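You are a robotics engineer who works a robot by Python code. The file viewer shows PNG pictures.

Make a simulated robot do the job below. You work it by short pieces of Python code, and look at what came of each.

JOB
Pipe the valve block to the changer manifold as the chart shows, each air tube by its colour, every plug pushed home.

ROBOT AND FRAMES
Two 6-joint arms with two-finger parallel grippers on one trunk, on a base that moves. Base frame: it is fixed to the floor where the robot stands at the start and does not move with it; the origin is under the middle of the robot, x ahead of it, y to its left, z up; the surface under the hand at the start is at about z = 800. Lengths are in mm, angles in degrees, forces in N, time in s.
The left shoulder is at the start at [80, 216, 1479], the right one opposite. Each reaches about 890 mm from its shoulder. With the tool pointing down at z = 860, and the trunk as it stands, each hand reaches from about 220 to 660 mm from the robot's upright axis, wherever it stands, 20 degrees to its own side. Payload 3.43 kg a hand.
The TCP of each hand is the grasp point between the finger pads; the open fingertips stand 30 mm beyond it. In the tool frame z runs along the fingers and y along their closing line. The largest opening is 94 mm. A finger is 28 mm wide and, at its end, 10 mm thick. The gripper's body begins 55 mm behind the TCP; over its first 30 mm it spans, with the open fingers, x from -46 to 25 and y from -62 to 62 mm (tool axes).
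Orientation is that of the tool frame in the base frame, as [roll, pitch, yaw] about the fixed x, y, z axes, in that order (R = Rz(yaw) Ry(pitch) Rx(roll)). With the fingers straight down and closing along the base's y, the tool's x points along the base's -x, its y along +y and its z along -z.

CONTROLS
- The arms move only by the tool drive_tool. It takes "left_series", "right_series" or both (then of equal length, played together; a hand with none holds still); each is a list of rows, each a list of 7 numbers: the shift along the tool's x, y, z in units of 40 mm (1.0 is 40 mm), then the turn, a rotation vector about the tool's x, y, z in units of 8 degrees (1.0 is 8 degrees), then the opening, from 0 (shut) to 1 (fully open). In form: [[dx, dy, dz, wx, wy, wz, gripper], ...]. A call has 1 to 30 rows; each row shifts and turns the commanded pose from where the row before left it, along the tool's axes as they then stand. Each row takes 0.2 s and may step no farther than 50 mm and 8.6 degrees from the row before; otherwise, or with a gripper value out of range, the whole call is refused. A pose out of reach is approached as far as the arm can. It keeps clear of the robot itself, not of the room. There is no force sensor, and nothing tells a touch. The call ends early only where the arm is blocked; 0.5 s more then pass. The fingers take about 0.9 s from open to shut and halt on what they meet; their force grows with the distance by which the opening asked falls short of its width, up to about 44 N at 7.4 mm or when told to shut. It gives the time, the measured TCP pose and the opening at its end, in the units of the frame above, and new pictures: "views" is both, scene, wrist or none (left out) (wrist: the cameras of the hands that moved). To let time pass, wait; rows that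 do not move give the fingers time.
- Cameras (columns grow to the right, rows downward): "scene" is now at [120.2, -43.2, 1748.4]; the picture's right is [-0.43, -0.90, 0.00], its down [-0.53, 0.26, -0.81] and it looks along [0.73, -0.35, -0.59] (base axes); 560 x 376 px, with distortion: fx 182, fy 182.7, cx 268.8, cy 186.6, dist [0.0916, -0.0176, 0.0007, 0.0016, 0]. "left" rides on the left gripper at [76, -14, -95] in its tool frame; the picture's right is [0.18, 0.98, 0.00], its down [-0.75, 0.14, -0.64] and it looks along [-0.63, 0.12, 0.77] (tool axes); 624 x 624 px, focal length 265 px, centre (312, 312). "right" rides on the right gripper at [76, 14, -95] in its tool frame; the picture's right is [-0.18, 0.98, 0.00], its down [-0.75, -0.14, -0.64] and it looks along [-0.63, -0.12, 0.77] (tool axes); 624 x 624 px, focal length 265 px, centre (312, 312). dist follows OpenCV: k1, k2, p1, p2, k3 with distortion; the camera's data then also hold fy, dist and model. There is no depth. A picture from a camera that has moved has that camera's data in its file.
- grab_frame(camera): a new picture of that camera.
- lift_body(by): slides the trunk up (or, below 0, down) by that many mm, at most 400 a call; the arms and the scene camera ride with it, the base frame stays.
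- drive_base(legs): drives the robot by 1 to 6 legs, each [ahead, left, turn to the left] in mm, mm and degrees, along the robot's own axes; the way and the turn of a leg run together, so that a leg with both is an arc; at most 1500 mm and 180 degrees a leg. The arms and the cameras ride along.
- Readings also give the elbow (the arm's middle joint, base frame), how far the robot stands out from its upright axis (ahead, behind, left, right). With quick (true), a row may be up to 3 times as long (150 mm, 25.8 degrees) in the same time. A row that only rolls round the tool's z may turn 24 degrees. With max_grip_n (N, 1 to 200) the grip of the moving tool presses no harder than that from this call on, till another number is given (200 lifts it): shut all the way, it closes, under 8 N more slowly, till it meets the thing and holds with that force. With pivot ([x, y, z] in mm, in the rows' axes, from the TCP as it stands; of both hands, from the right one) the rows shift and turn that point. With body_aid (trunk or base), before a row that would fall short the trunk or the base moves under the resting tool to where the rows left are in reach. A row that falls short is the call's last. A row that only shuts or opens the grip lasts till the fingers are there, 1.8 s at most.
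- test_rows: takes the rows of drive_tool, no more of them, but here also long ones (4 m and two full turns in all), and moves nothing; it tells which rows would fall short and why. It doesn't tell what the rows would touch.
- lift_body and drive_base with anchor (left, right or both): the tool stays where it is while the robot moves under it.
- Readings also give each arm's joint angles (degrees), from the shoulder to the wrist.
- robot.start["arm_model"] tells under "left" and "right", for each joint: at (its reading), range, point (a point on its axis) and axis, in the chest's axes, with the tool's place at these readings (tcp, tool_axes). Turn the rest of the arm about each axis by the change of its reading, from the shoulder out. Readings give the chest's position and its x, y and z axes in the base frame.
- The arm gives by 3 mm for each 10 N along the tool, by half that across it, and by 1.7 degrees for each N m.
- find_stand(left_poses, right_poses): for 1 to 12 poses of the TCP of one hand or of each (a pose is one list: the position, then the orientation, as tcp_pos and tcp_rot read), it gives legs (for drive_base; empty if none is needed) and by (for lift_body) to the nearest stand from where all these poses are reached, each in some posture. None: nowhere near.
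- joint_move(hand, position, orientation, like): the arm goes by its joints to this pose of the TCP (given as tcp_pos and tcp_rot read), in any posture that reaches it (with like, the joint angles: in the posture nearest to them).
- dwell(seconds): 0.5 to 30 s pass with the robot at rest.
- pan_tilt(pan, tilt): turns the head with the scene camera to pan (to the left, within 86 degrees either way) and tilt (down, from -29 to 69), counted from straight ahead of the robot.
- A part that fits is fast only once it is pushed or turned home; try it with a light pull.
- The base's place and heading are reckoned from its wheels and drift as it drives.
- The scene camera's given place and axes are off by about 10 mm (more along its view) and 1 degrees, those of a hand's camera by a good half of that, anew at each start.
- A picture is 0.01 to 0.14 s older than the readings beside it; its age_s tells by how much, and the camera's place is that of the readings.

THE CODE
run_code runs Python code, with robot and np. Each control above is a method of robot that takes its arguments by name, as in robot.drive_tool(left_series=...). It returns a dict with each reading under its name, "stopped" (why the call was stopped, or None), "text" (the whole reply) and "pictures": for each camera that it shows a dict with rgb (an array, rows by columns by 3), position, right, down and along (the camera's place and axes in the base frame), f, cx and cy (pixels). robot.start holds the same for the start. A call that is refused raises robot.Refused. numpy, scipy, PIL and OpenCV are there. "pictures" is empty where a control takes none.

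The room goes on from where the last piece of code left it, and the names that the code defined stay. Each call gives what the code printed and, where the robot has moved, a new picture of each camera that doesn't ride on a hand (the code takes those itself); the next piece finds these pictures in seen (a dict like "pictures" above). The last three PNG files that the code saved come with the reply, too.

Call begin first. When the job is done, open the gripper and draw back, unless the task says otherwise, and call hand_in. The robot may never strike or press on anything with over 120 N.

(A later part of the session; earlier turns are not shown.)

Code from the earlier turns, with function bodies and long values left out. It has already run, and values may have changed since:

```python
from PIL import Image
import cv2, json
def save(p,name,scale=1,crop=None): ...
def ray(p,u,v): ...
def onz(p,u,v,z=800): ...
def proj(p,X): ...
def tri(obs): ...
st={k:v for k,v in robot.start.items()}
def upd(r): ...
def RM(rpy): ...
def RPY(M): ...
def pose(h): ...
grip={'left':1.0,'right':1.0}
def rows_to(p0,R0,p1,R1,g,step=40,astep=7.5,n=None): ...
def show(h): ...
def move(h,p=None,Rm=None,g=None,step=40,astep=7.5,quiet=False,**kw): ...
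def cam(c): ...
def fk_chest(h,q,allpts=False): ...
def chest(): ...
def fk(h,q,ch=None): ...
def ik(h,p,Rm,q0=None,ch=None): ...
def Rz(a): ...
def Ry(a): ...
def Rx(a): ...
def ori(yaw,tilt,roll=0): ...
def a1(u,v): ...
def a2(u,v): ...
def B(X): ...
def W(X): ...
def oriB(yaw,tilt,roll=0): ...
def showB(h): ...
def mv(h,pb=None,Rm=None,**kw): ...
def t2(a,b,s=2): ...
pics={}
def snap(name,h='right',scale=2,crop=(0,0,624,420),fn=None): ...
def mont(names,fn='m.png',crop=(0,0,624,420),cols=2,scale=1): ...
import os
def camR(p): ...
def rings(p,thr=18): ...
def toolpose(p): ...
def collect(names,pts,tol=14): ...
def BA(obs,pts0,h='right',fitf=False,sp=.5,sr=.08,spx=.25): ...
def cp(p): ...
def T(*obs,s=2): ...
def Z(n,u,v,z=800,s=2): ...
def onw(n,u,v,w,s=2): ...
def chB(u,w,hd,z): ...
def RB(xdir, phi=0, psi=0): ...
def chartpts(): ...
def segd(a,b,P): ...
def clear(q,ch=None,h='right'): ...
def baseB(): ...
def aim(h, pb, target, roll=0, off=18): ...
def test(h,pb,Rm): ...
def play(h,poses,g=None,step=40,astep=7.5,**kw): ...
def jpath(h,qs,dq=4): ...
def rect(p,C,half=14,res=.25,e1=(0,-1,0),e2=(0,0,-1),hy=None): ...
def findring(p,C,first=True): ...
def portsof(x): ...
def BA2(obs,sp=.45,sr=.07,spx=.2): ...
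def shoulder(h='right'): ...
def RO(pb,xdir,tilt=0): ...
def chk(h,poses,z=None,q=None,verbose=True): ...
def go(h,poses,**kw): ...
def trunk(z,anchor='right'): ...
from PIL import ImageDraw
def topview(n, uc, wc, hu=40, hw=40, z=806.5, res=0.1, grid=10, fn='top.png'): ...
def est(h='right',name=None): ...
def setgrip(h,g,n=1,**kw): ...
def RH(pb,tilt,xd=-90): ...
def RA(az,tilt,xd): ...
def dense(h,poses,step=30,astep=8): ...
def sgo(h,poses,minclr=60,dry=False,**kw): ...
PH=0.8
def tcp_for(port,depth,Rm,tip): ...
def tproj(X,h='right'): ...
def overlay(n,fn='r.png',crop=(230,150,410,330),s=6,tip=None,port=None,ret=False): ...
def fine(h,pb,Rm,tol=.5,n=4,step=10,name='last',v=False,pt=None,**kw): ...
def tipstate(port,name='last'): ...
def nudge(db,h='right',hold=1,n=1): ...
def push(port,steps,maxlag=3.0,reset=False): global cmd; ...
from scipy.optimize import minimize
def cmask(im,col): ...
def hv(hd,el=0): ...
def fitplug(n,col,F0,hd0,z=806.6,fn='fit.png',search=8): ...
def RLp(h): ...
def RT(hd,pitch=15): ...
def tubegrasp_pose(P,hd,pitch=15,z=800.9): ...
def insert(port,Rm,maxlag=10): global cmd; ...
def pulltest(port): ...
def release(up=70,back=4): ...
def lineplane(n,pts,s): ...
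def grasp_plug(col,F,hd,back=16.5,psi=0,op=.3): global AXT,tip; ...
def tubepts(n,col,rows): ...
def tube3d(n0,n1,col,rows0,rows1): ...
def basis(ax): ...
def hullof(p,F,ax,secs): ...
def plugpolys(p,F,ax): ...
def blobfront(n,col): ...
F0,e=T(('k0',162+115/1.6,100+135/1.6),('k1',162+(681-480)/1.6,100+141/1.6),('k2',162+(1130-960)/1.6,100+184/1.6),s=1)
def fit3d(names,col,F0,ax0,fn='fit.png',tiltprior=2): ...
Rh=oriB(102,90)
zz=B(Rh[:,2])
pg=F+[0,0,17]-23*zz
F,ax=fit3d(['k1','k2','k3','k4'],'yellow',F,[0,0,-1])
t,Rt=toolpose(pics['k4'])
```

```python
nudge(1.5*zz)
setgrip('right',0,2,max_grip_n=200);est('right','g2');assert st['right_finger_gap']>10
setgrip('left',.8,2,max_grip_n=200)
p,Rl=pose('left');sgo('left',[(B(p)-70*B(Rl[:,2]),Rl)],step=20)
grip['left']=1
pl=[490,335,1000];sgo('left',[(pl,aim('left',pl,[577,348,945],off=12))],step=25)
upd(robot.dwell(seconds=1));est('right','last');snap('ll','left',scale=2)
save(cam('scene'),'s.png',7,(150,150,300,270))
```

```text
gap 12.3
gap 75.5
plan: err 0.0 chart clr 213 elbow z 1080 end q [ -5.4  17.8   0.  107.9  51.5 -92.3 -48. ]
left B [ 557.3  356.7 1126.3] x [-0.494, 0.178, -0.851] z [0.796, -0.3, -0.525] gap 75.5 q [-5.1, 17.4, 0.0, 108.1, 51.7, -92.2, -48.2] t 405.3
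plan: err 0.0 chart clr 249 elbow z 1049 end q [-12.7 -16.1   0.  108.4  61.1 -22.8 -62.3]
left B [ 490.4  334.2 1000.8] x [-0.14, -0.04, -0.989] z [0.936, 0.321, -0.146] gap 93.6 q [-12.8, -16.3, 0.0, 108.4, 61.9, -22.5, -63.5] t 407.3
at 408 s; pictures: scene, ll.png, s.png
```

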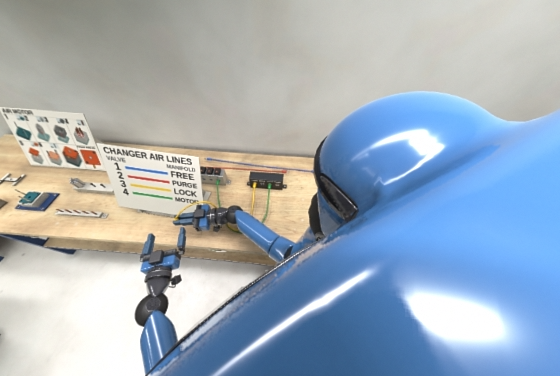

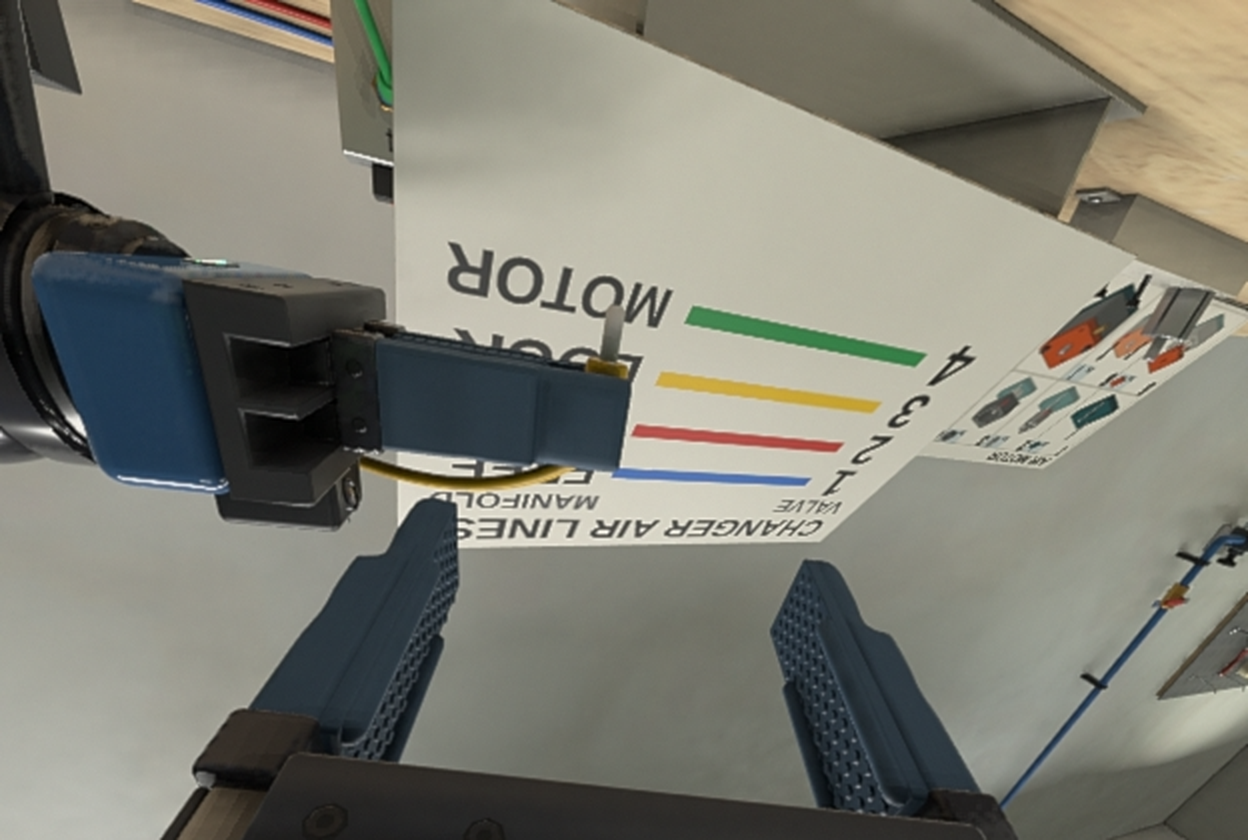

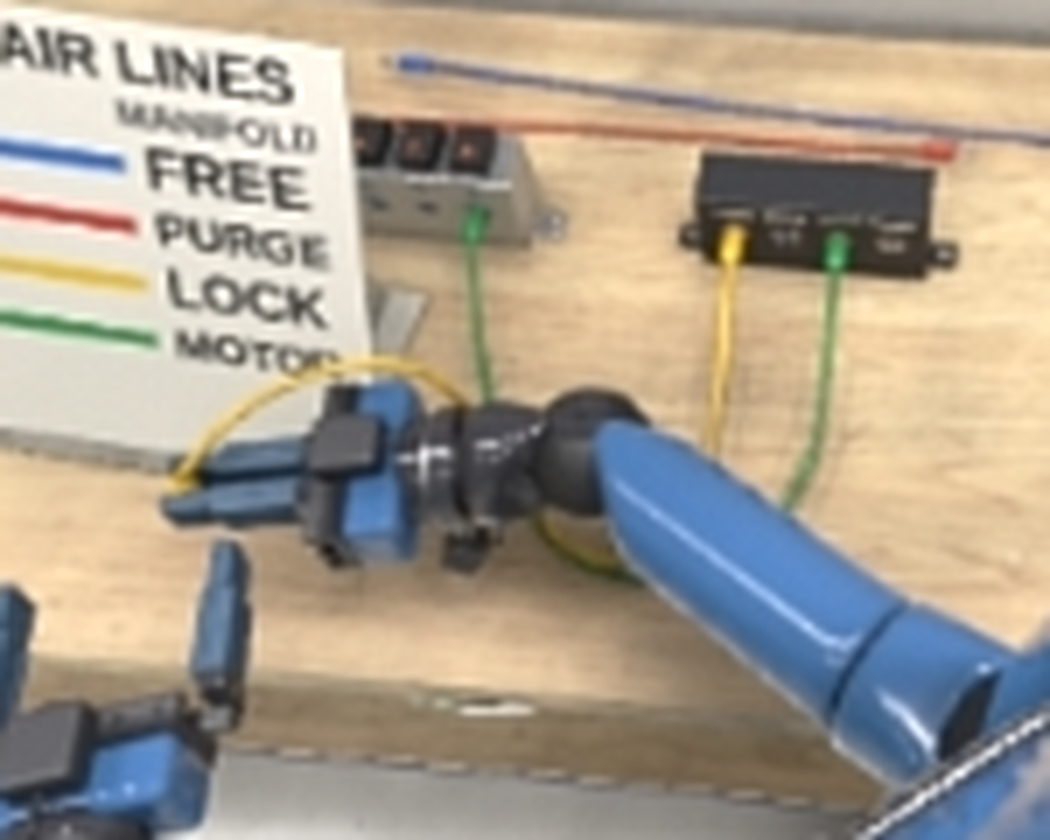

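```python
def toolview(n,nr,y,fn=None,xr=(-25,45),zr=(0,45),res=.08):
    t,Rt=toolpose(pics[nr]);xc=sum(xr)/2;zc=sum(zr)/2
    im,A,Bq=rect(cp(n),B(t+Rt@np.array([xc,y,zc])),half=(xr[1]-xr[0])/2,hy=(zr[1]-zr[0])/2,res=res,e1=B(Rt[:,0]),e2=B(Rt[:,2]))
    I=Image.fromarray(np.clip(im*1.25,0,255).astype(np.uint8));d=ImageDraw.Draw(I)
    for x in range(xr[0],xr[1]+1,5):
        d.text(((x-xr[0])/res-5,2),str(x),fill=(255,0,0))
        for z in range(zr[0],zr[1]+1,5):
            X,Y=(x-xr[0])/res,(z-zr[0])/res;d.line([(X-3,Y),(X+3,Y)],fill=(255,0,255));d.line([(X,Y-3),(X,Y+3)],fill=(255,0,255))
    for z in range(zr[0],zr[1]+1,5): d.text((2,(z-zr[0])/res-5),str(z),fill=(255,0,0))
    if fn: I.save(fn)
    return I
t,Rt=toolpose(pics['last']);print('left cam in right tool',Rt.T@(cp('ll')['position']-t))
toolview('ll','last',0,'a.png');toolview('ll','last',14,'b.png')
tip=np.array([33.6,0,23.3]);AXT=np.array([1.,0,0]);overlay('last',tip=tip,s=5)
```

```text
left cam in right tool [ 36.6 191.1  -3.5]
at 408 s; pictures: a.png, b.png, r.png
```

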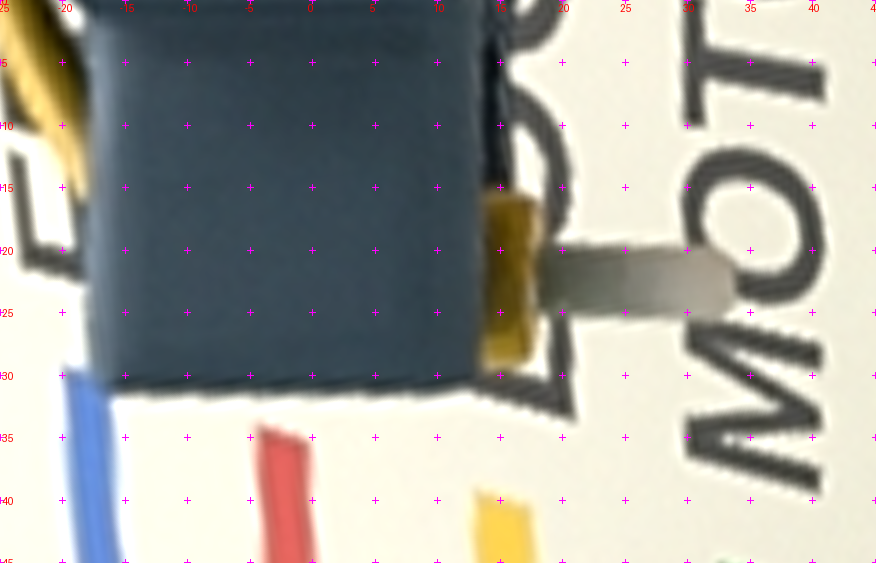

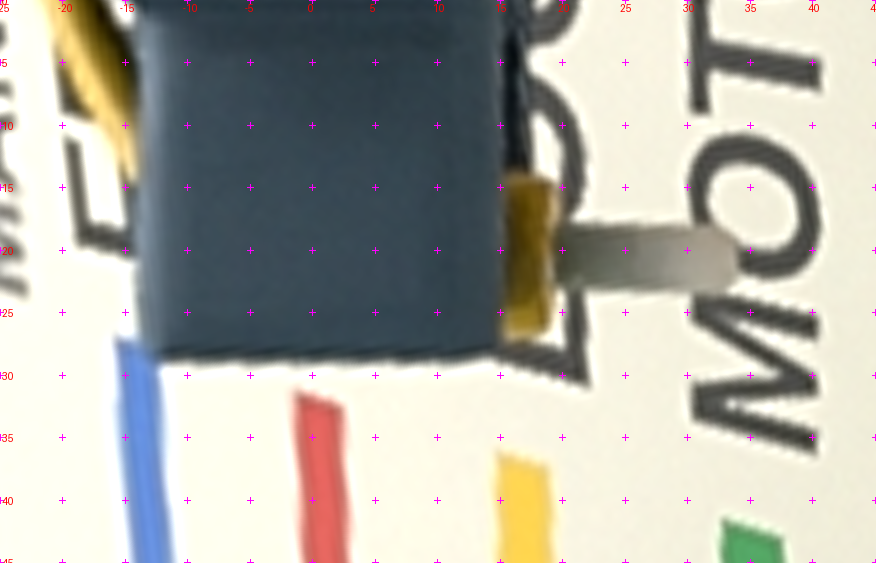

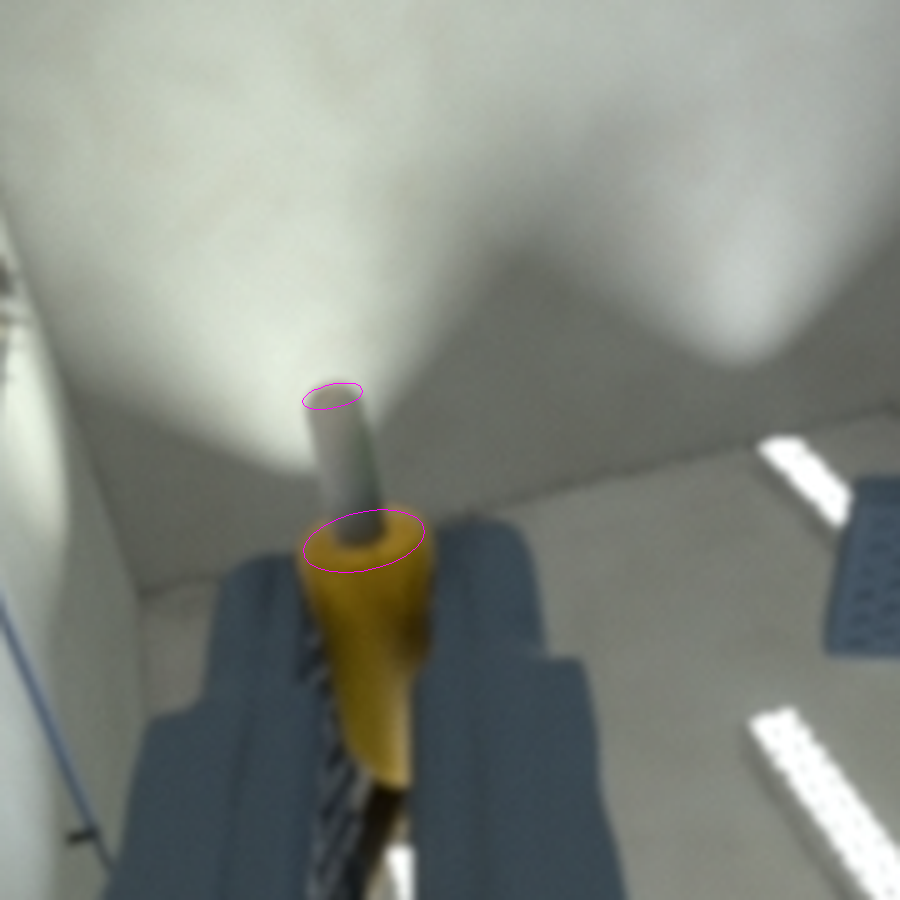

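```python
tip=np.array([33.5,0,23.1]);AXT=np.array([1.,0,.02]);AXT/=np.linalg.norm(AXT)
pl=[440,370,1050];sgo('left',[(pl,aim('left',pl,[700,180,900],off=15))],step=25)
sgo('right',[([600,280,1010],oriB(100,65)),([650,210,1030],oriB(85,35))],step=20,astep=5)
snap('ll','left');save(cam('scene'),'s.png',7,(150,150,300,270))
```

```text
plan: err 0.0 chart clr 259 elbow z 1049 end q [  10.1    9.9    0.   103.4   62.8 -105.7  -71.9]
left B [ 439.9  370.2 1050.4] x [-0.434, 0.277, -0.857] z [0.721, -0.463, -0.515] gap 93.6 q [10.3, 9.7, 0.0, 103.8, 62.6, -105.8, -71.5] t 410.2
plan: err 0.0 chart clr 102 elbow z 1051 end q [  0.   -0.3   0.  124.1  18.4 -93.2 -27.2]
right B [ 653.6  209.5 1030.4] x [-0.065, -0.814, -0.578] z [0.045, 0.576, -0.816] gap 12.3 q [0.7, 0.0, 0.0, 123.9, 19.2, -93.4, -27.9] t 412.9
at 413 s; pictures: scene, ll.png, s.png
```

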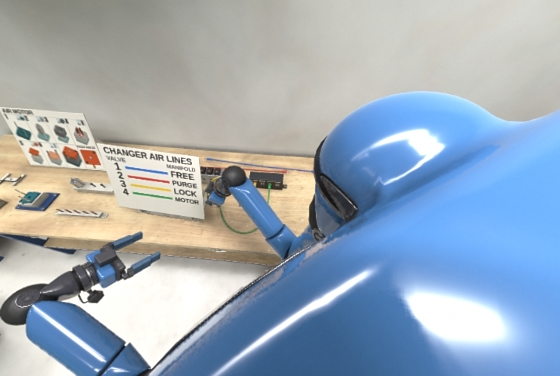

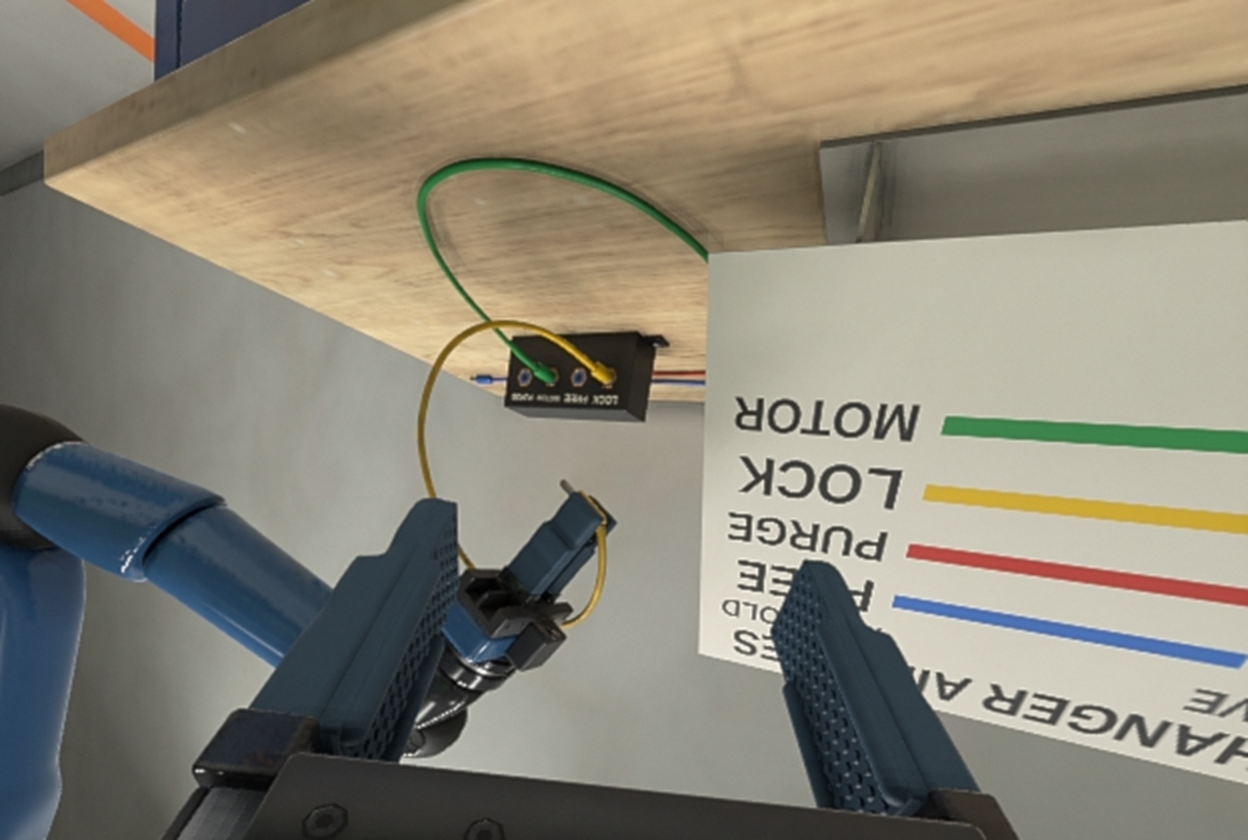

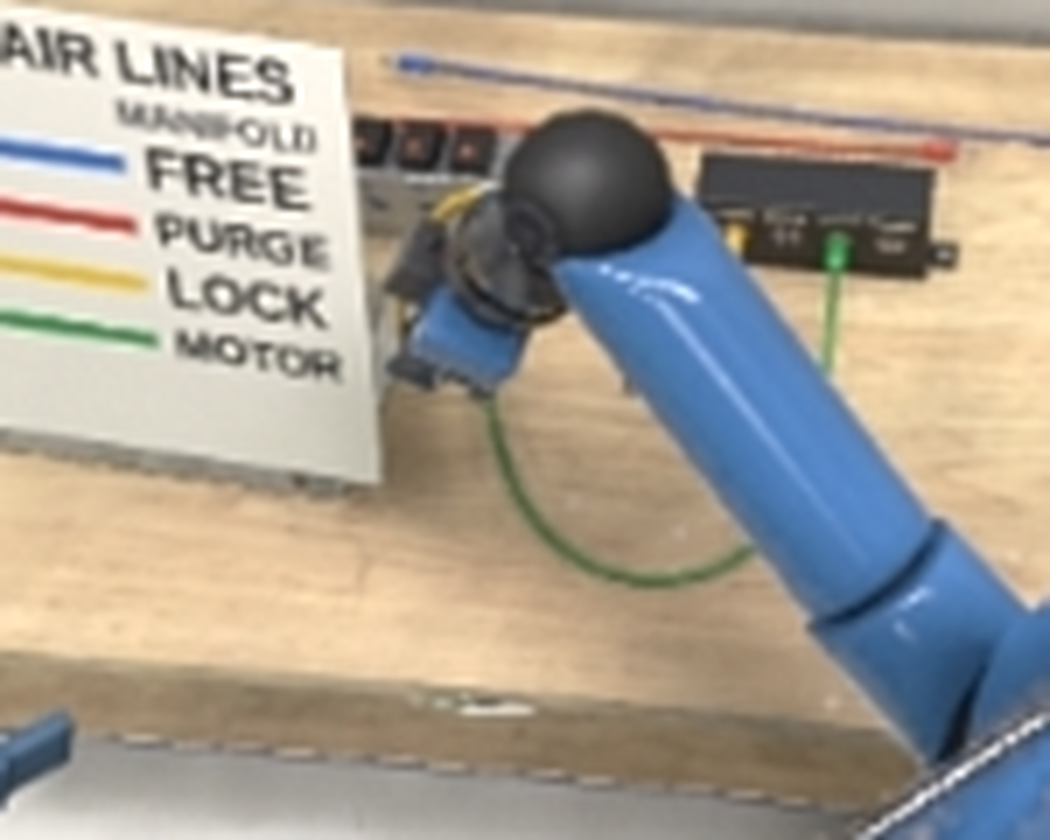

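```python
p1=[720,150,1090];p2=[760,130,1180]
sgo('right',[(p1,RO(p1,-150,35)),(p2,RO(p2,-190,48))],step=15,astep=6)
pl=[440,370,1100];sgo('left',[(pl,aim('left',pl,[740,130,1020],off=15))],step=25)
snap('ll','left')
```

```text
plan: err 0.0 chart clr 147 elbow z 1052 end q [   9.5    7.9    0.   142.    -0.  -101.9   52.2]
right B [ 758.9  132.5 1176.7] x [-0.835, 0.306, -0.457] z [0.549, 0.499, -0.67] gap 12.4 q [9.2, 7.8, 0.0, 141.9, -0.3, -101.9, 52.2] t 416.8
plan: err 0.0 chart clr 328 elbow z 1066 end q [  12.7   12.1    0.   102.    77.  -106.7  -69.5]
left B [ 438.5  369.5 1099.7] x [-0.255, 0.18, -0.95] z [0.765, -0.563, -0.312] gap 93.6 q [12.9, 12.0, 0.0, 102.2, 77.3, -107.0, -69.1] t 417.8
at 418 s; pictures: scene, ll.png
```

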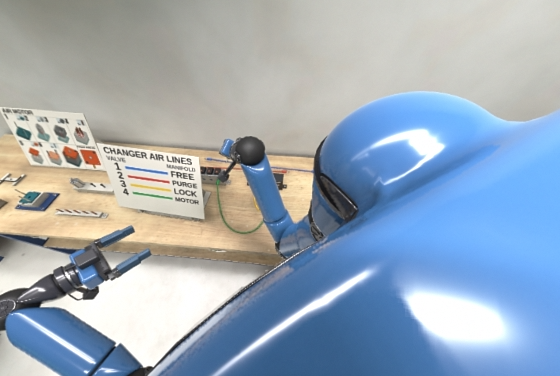

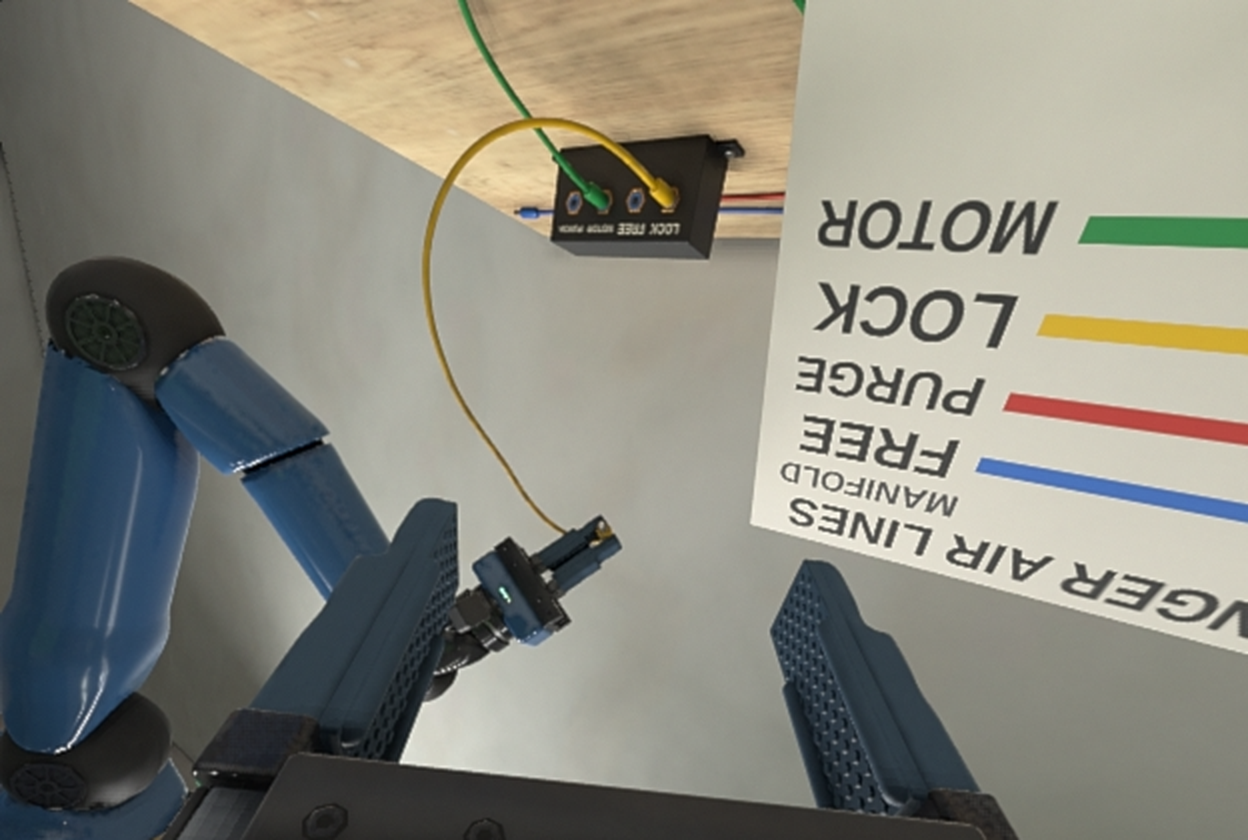

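```python
trunk(1500,None)
p1=[900,60,1260];p2=[1020,-10,1250]
sgo('right',[(p1,RO(p1,-200,40)),(p2,RO(p2,-200,8))],step=15,astep=6)
snap('ll','left',fn='a.png')
sgo('right',[(p2,RO(p2,-130,8)),(p2,RO(p2,-60,8)),(p2,RO(p2,-15,8))],step=15,astep=7)
snap('ll2','left',fn='b.png');os.remove('a.png');os.remove('b.png');mont(['ll','ll2'],crop=(150,0,470,400),scale=2.2)
```

```text
chest [168.9, -169.4, 1498.1]
right B [ 758.1  132.5 1264. ] x [-0.835, 0.307, -0.456] z [0.549, 0.496, -0.673] gap 12.4 q [9.2, 8.0, 0.0, 142.0, -0.3, -102.2, 52.2] t 419.4
left B [ 436.6  370.4 1186.3] x [-0.255, 0.18, -0.95] z [0.767, -0.56, -0.312] gap 93.6 q [13.0, 12.0, 0.0, 102.4, 77.5, -107.1, -68.9] t 419.4
plan: err 20.6 chart clr 261 elbow z 1148 end q [  37.3   47.6    0.    79.    -0.  -115.    34.4]
NOT RUN (20.599787658222173, array([1020.,  -10., 1250.]), array([  37.3,   47.6,    0. ,   79. ,   -0. , -115. ,   34.4]))
Traceback (most recent call last):
  File "code92", line 4, in <module>
    sgo('right',[(p1,RO(p1,-200,40)),(p2,RO(p2,-200,8))],step=15,astep=6)
    ~~~^^^^^^^^^^^^^^^^^^^^^^^^^^^^^^^^^^^^^^^^^^^^^^^^^^^^^^^^^^^^^^^^^^
  File "code38", line 15, in sgo
    if worst[0]>1.5 or mc<minclr or ez<880: print('NOT RUN',worst);raise RuntimeError('plan refused')
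                                                                   ^^^^^^^^^^^^^^^^^^^^^^^^^^^^^^^^^^
RuntimeError: plan refused
at 420 s; pictures: scene
```

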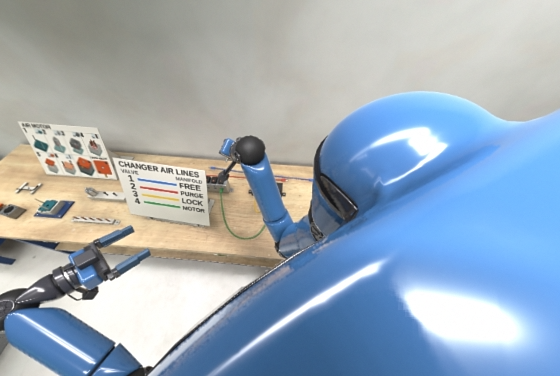

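```python
p1=[900,80,1255];p2=[1005,50,1230]
sgo('right',[(p1,RO(p1,-200,42)),(p2,RO(p2,-200,16))],step=15,astep=6)
est('left','ll')
sgo('right',[(p2,RO(p2,-130,16)),(p2,RO(p2,-60,16)),(p2,RO(p2,-15,16))],step=15,astep=7)
est('left','ll2');mont(['ll','ll2'],crop=(150,0,470,400),scale=2.2)
```

```text
plan: err 0.0 chart clr 258 elbow z 1148 end q [  31.4   42.9    0.    85.7   -0.  -112.6   40.3]
right B [1006.8   49.  1231.5] x [-0.912, 0.352, -0.211] z [0.259, 0.094, -0.961] gap 12.4 q [31.5, 43.0, 0.0, 85.7, 0.0, -112.7, 40.2] t 423.9
plan: err 0.0 chart clr 347 elbow z 1258 end q [  31.4   42.7    0.    85.9   -0.  -112.7 -144.6]
right B [1002.5   49.5 1229. ] x [0.937, -0.269, 0.222] z [0.256, 0.098, -0.962] gap 12.4 q [31.6, 42.5, 0.0, 86.2, 0.3, -112.8, -144.8] t 430.0
at 430 s; pictures: scene, m.png
```

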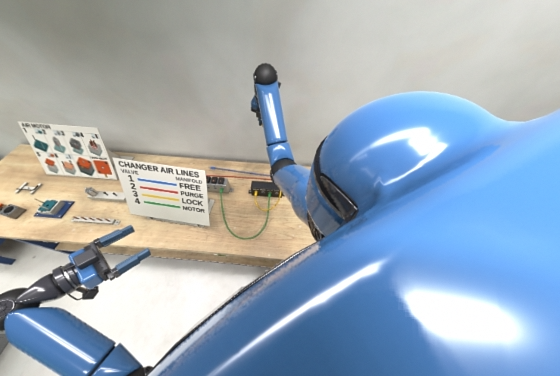

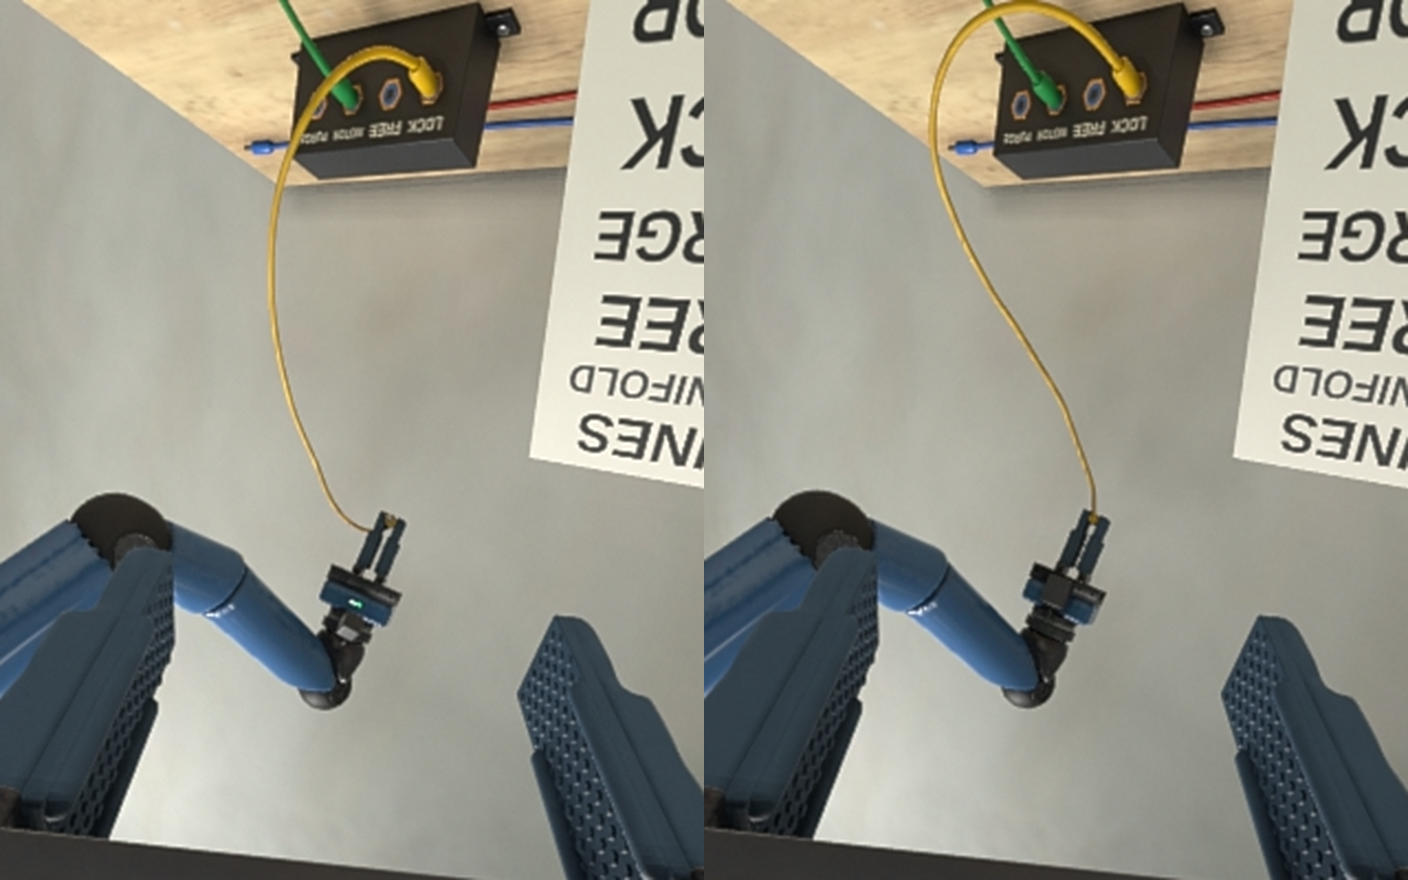

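```python
p1=[900,140,1080]
sgo('right',[(p1,RO(p1,-10,10)),([830,200,980],RB(0,10))],step=20)
trunk(1380)
pl=[560,200,950];sgo('left',[([500,280,1020],aim('left',[500,280,1020],[800,220,870],off=15)),(pl,aim('left',pl,[864,290,860],off=15))],minclr=60)
Rm=RB(PH,23)@Ry(1.0);print(B(Rm@AXT));pp=tcp_for('v3',-12,Rm,tip);print(pp)
sgo('right',[(pp+[0,-35,55],Rm)],step=15,minclr=60)
snap('ll','left')
```

```text
plan: err 0.0 chart clr 110 elbow z 1185 end q [  11.9   24.8    0.    71.2    7.7  -89.6 -139.8]
right B [832.7 202.3 980.7] x [1.0, -0.003, 0.003] z [0.004, 0.179, -0.984] gap 12.4 q [12.2, 25.1, 0.0, 71.0, 7.8, -89.3, -139.9] t 434.1
chest [168.6, -169.3, 1379.5]
right B [832.7 202.3 982.2] x [1.0, -0.003, 0.003] z [0.004, 0.179, -0.984] gap 12.4 q [12.2, 28.5, 0.0, 87.3, 8.2, -108.9, -137.1] t 436.6
left B [ 438.3  369.  1068.5] x [-0.255, 0.18, -0.95] z [0.766, -0.562, -0.312] gap 93.6 q [12.8, 12.1, 0.0, 102.6, 77.5, -107.0, -68.7] t 436.6
plan: err 0.0 chart clr 192 elbow z 1015 end q [-46.  -12.3   0.  109.9 -25.3 -31.5  27. ]
left B [559.1 198.7 950.1] x [-0.331, -0.119, -0.936] z [0.882, 0.314, -0.352] gap 93.6 q [-46.2, -12.6, 0.0, 109.8, -26.2, -30.9, 28.0] t 439.1
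[ 1.  0. -0.]
[817.8 319.8 870.6]
plan: err 0.0 chart clr 73 elbow z 1078 end q [   7.6   28.4    0.    74.7   15.8  -86.3 -135.1]
right B [816.8 285.3 925.5] x [1.0, 0.012, 0.014] z [0.008, 0.386, -0.922] gap 12.4 q [7.5, 28.3, 0.0, 75.1, 15.7, -86.8, -135.1] t 441.0
at 441 s; pictures: scene, ll.png
```

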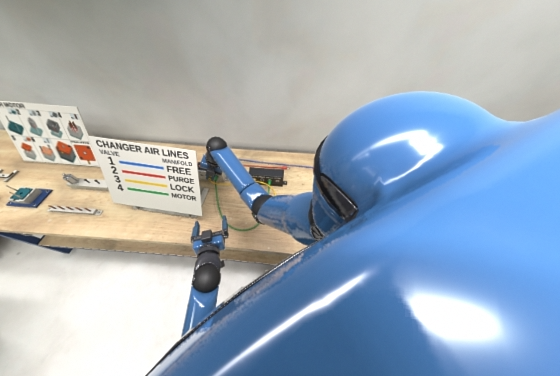

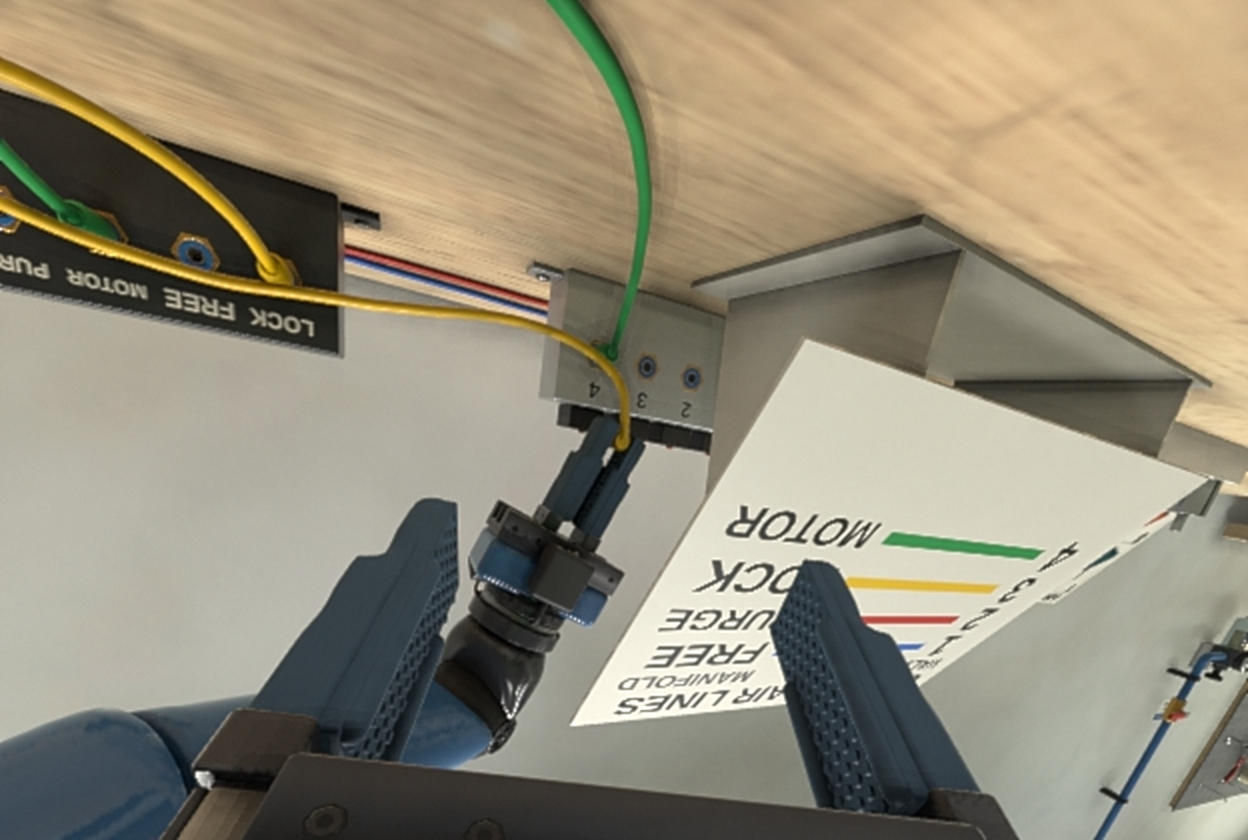

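```python
save(cam('scene'),'s.png',7,(170,140,310,260))
sgo('left',[([500,280,1020],aim('left',[500,280,1020],[800,220,870],off=15)),([420,400,1060],aim('left',[420,400,1060],[740,130,950],off=15))],minclr=60)
sgo('right',[([830,200,980],RB(0,12))],step=20,minclr=60)
trunk(1500,None)
p1=[850,170,1260];p2=[760,190,1290]
sgo('right',[(p1,RO(p1,-10,45)),(p2,RO(p2,-10,62))],step=20)
snap('ll','left')
```

```text
plan: err 0.0 chart clr 201 elbow z 1015 end q [  15.9   16.1    0.    97.9   74.8 -112.3  -72.1]
left B [ 422.9  401.7 1058.5] x [-0.299, 0.231, -0.926] z [0.727, -0.573, -0.378] gap 93.6 q [15.7, 16.6, 0.0, 97.0, 74.6, -112.4, -72.3] t 443.4
plan: err 0.0 chart clr 81 elbow z 1075 end q [  12.6   27.5    0.    88.4    9.7 -108.  -137.2]
right B [830.  200.  980.1] x [1.0, -0.007, 0.002] z [0.003, 0.211, -0.977] gap 12.3 q [12.7, 27.2, 0.0, 88.9, 9.8, -108.0, -137.0] t 445.0
chest [169.8, -168.8, 1499.7]
right B [ 829.3  199.9 1099.4] x [1.0, -0.007, 0.003] z [0.005, 0.211, -0.977] gap 12.3 q [12.7, 27.2, 0.0, 89.0, 9.8, -108.1, -137.0] t 447.0
left B [ 422.6  402.4 1177.7] x [-0.301, 0.229, -0.926] z [0.729, -0.571, -0.378] gap 93.6 q [15.7, 16.6, 0.0, 97.2, 74.6, -112.4, -72.1] t 447.0
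plan: err 0.0 chart clr 120 elbow z 1145 end q [   4.2    7.1    0.   138.7    0.   -83.7 -122.5]
right B [ 761.6  190.6 1291.5] x [0.793, -0.387, 0.471] z [0.596, 0.653, -0.467] gap 12.3 q [4.4, 7.6, 0.0, 138.7, 0.2, -84.2, -122.4] t 450.9
at 451 s; pictures: scene, s.png, ll.png
```

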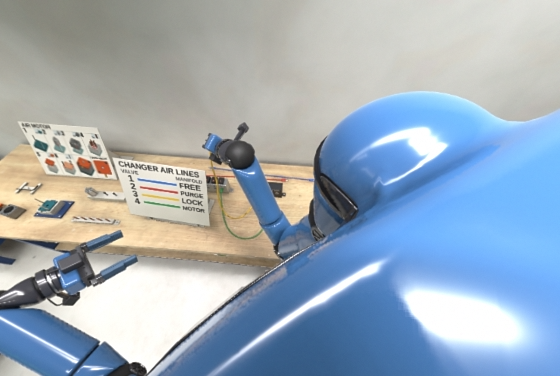

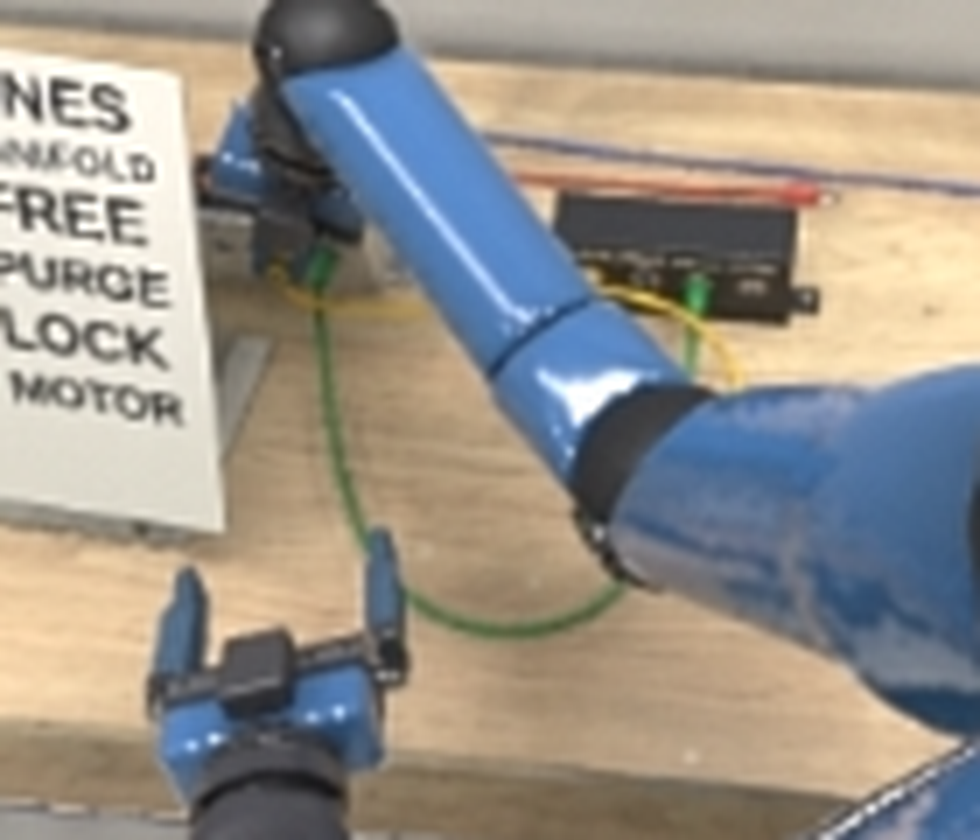

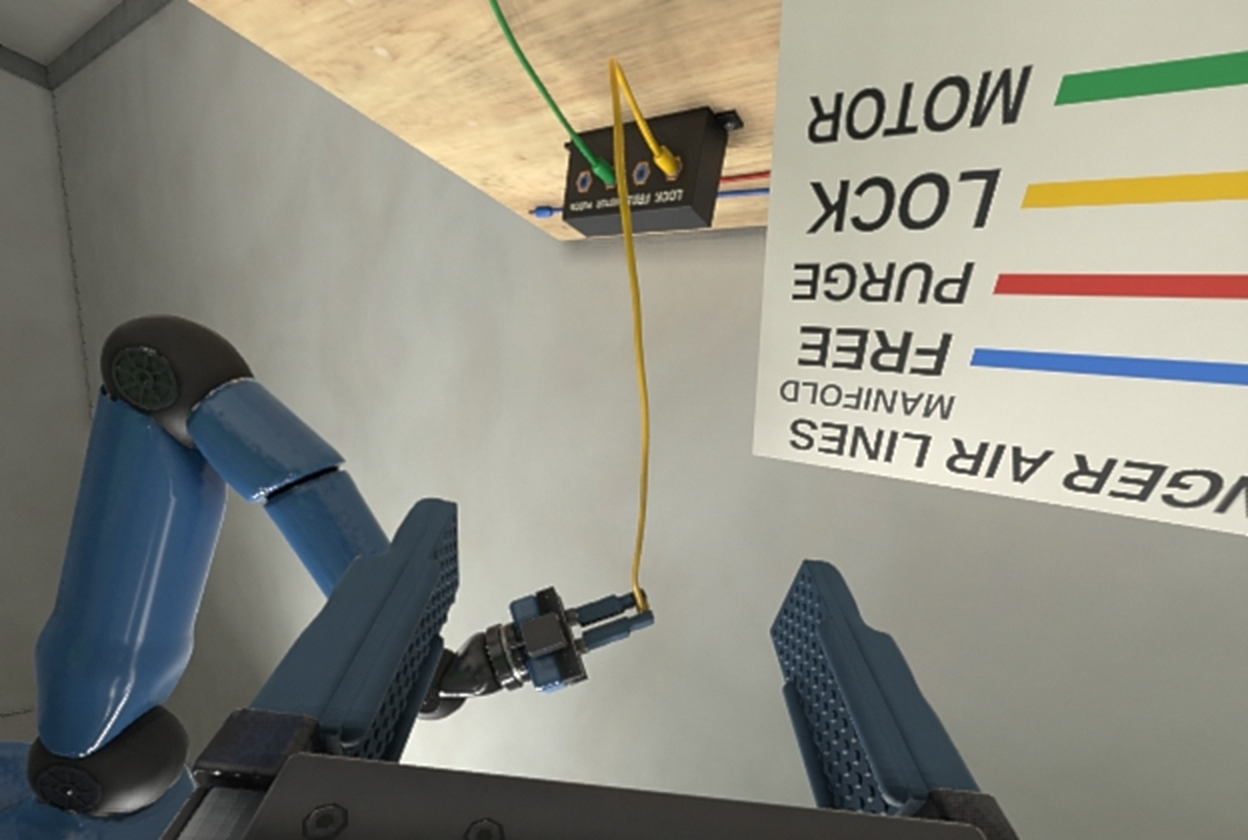

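```python
p1=[660,250,1210];p2=[600,250,1060];p3=[640,215,950]
sgo('right',[(p1,RO(p1,0,52)),(p2,RO(p2,5,25)),(p3,RO(p3,5,8))],step=20,minclr=70)
est('left','ll')
sgo('right',[([740,200,930],RB(0,10)),([810,235,925],RB(0,20))],step=20,minclr=65)
est('left','ll2');mont(['ll','ll2'],crop=(150,0,470,300),scale=2.2)
```

```text
plan: err 0.0 chart clr 104 elbow z 1138 end q [ -10.3    6.     0.    92.4    0.   -90.4 -123. ]
right B [639.4 212.4 949.5] x [0.994, 0.087, 0.071] z [0.061, 0.117, -0.991] gap 12.3 q [-10.0, 5.8, 0.0, 92.8, 0.1, -90.9, -123.5] t 456.4
plan: err 0.0 chart clr 86 elbow z 1145 end q [  10.5   23.3    0.    61.8   15.7  -72.2 -141.9]
right B [808.8 232.6 925.4] x [1.0, 0.002, 0.0] z [-0.001, 0.342, -0.94] gap 12.3 q [10.6, 22.8, 0.0, 63.0, 15.6, -72.9, -141.9] t 459.5
at 460 s; pictures: scene, m.png
```

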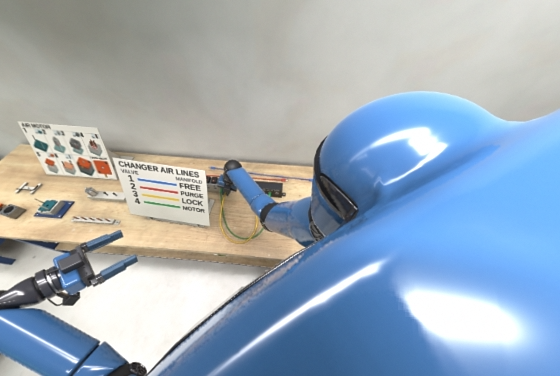

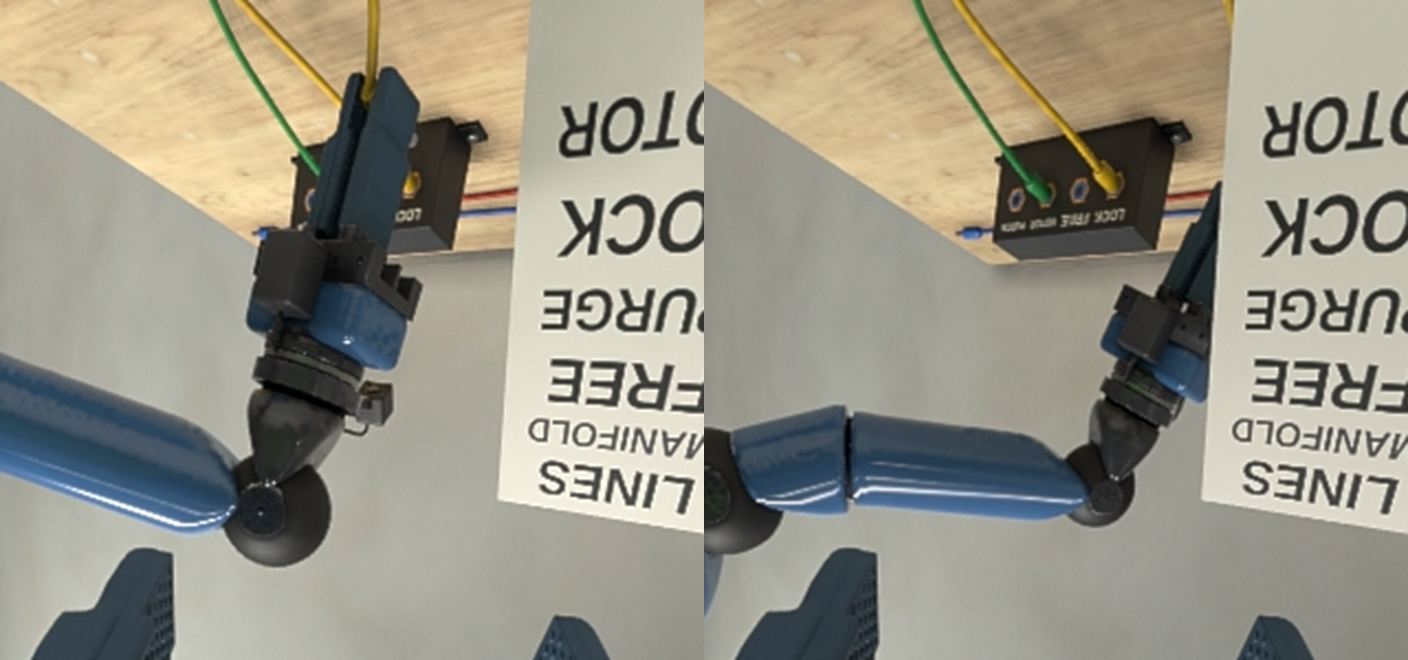

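```python
trunk(1370)
pl=[560,200,950];sgo('left',[([500,280,1020],aim('left',[500,280,1020],[800,220,870],off=15)),(pl,aim('left',pl,[864,290,860],off=15))],minclr=60)
sgo('right',[(pp+[0,-22,50],Rm),(pp,Rm)],step=12,minclr=55)
est('right','last');overlay('last',tip=tip,port='v3',s=4,crop=(200,100,440,340));snap('ll','left',scale=4,crop=(180,100,480,380))
```

```text
chest [168.6, -168.7, 1371.0]
right B [808.7 235.1 926.9] x [1.0, 0.002, 0.002] z [0.001, 0.342, -0.94] gap 12.3 q [10.6, 23.0, 0.0, 86.0, 14.9, -95.2, -135.8] t 462.1
left B [ 421.8  402.9 1049.3] x [-0.3, 0.23, -0.926] z [0.726, -0.575, -0.378] gap 93.6 q [15.7, 16.6, 0.0, 97.1, 74.6, -112.4, -72.2] t 462.1
plan: err 0.0 chart clr 192 elbow z 1007 end q [-46.1 -12.2   0.  111.3 -24.5 -33.   25.9]
left B [561.3 198.5 951.4] x [-0.328, -0.119, -0.937] z [0.882, 0.317, -0.349] gap 93.6 q [-46.5, -12.3, 0.0, 111.5, -25.7, -32.8, 27.2] t 464.4
plan: err 0.0 chart clr 62 elbow z 1059 end q [   5.    33.1    0.    58.5   15.6  -74.5 -135.8]
right B [817.8 319.2 869.4] x [1.0, 0.003, 0.021] z [0.018, 0.389, -0.921] gap 12.3 q [4.9, 32.6, 0.0, 59.4, 15.3, -74.7, -135.4] t 467.1
at 467 s; pictures: scene, r.png, ll.png
```

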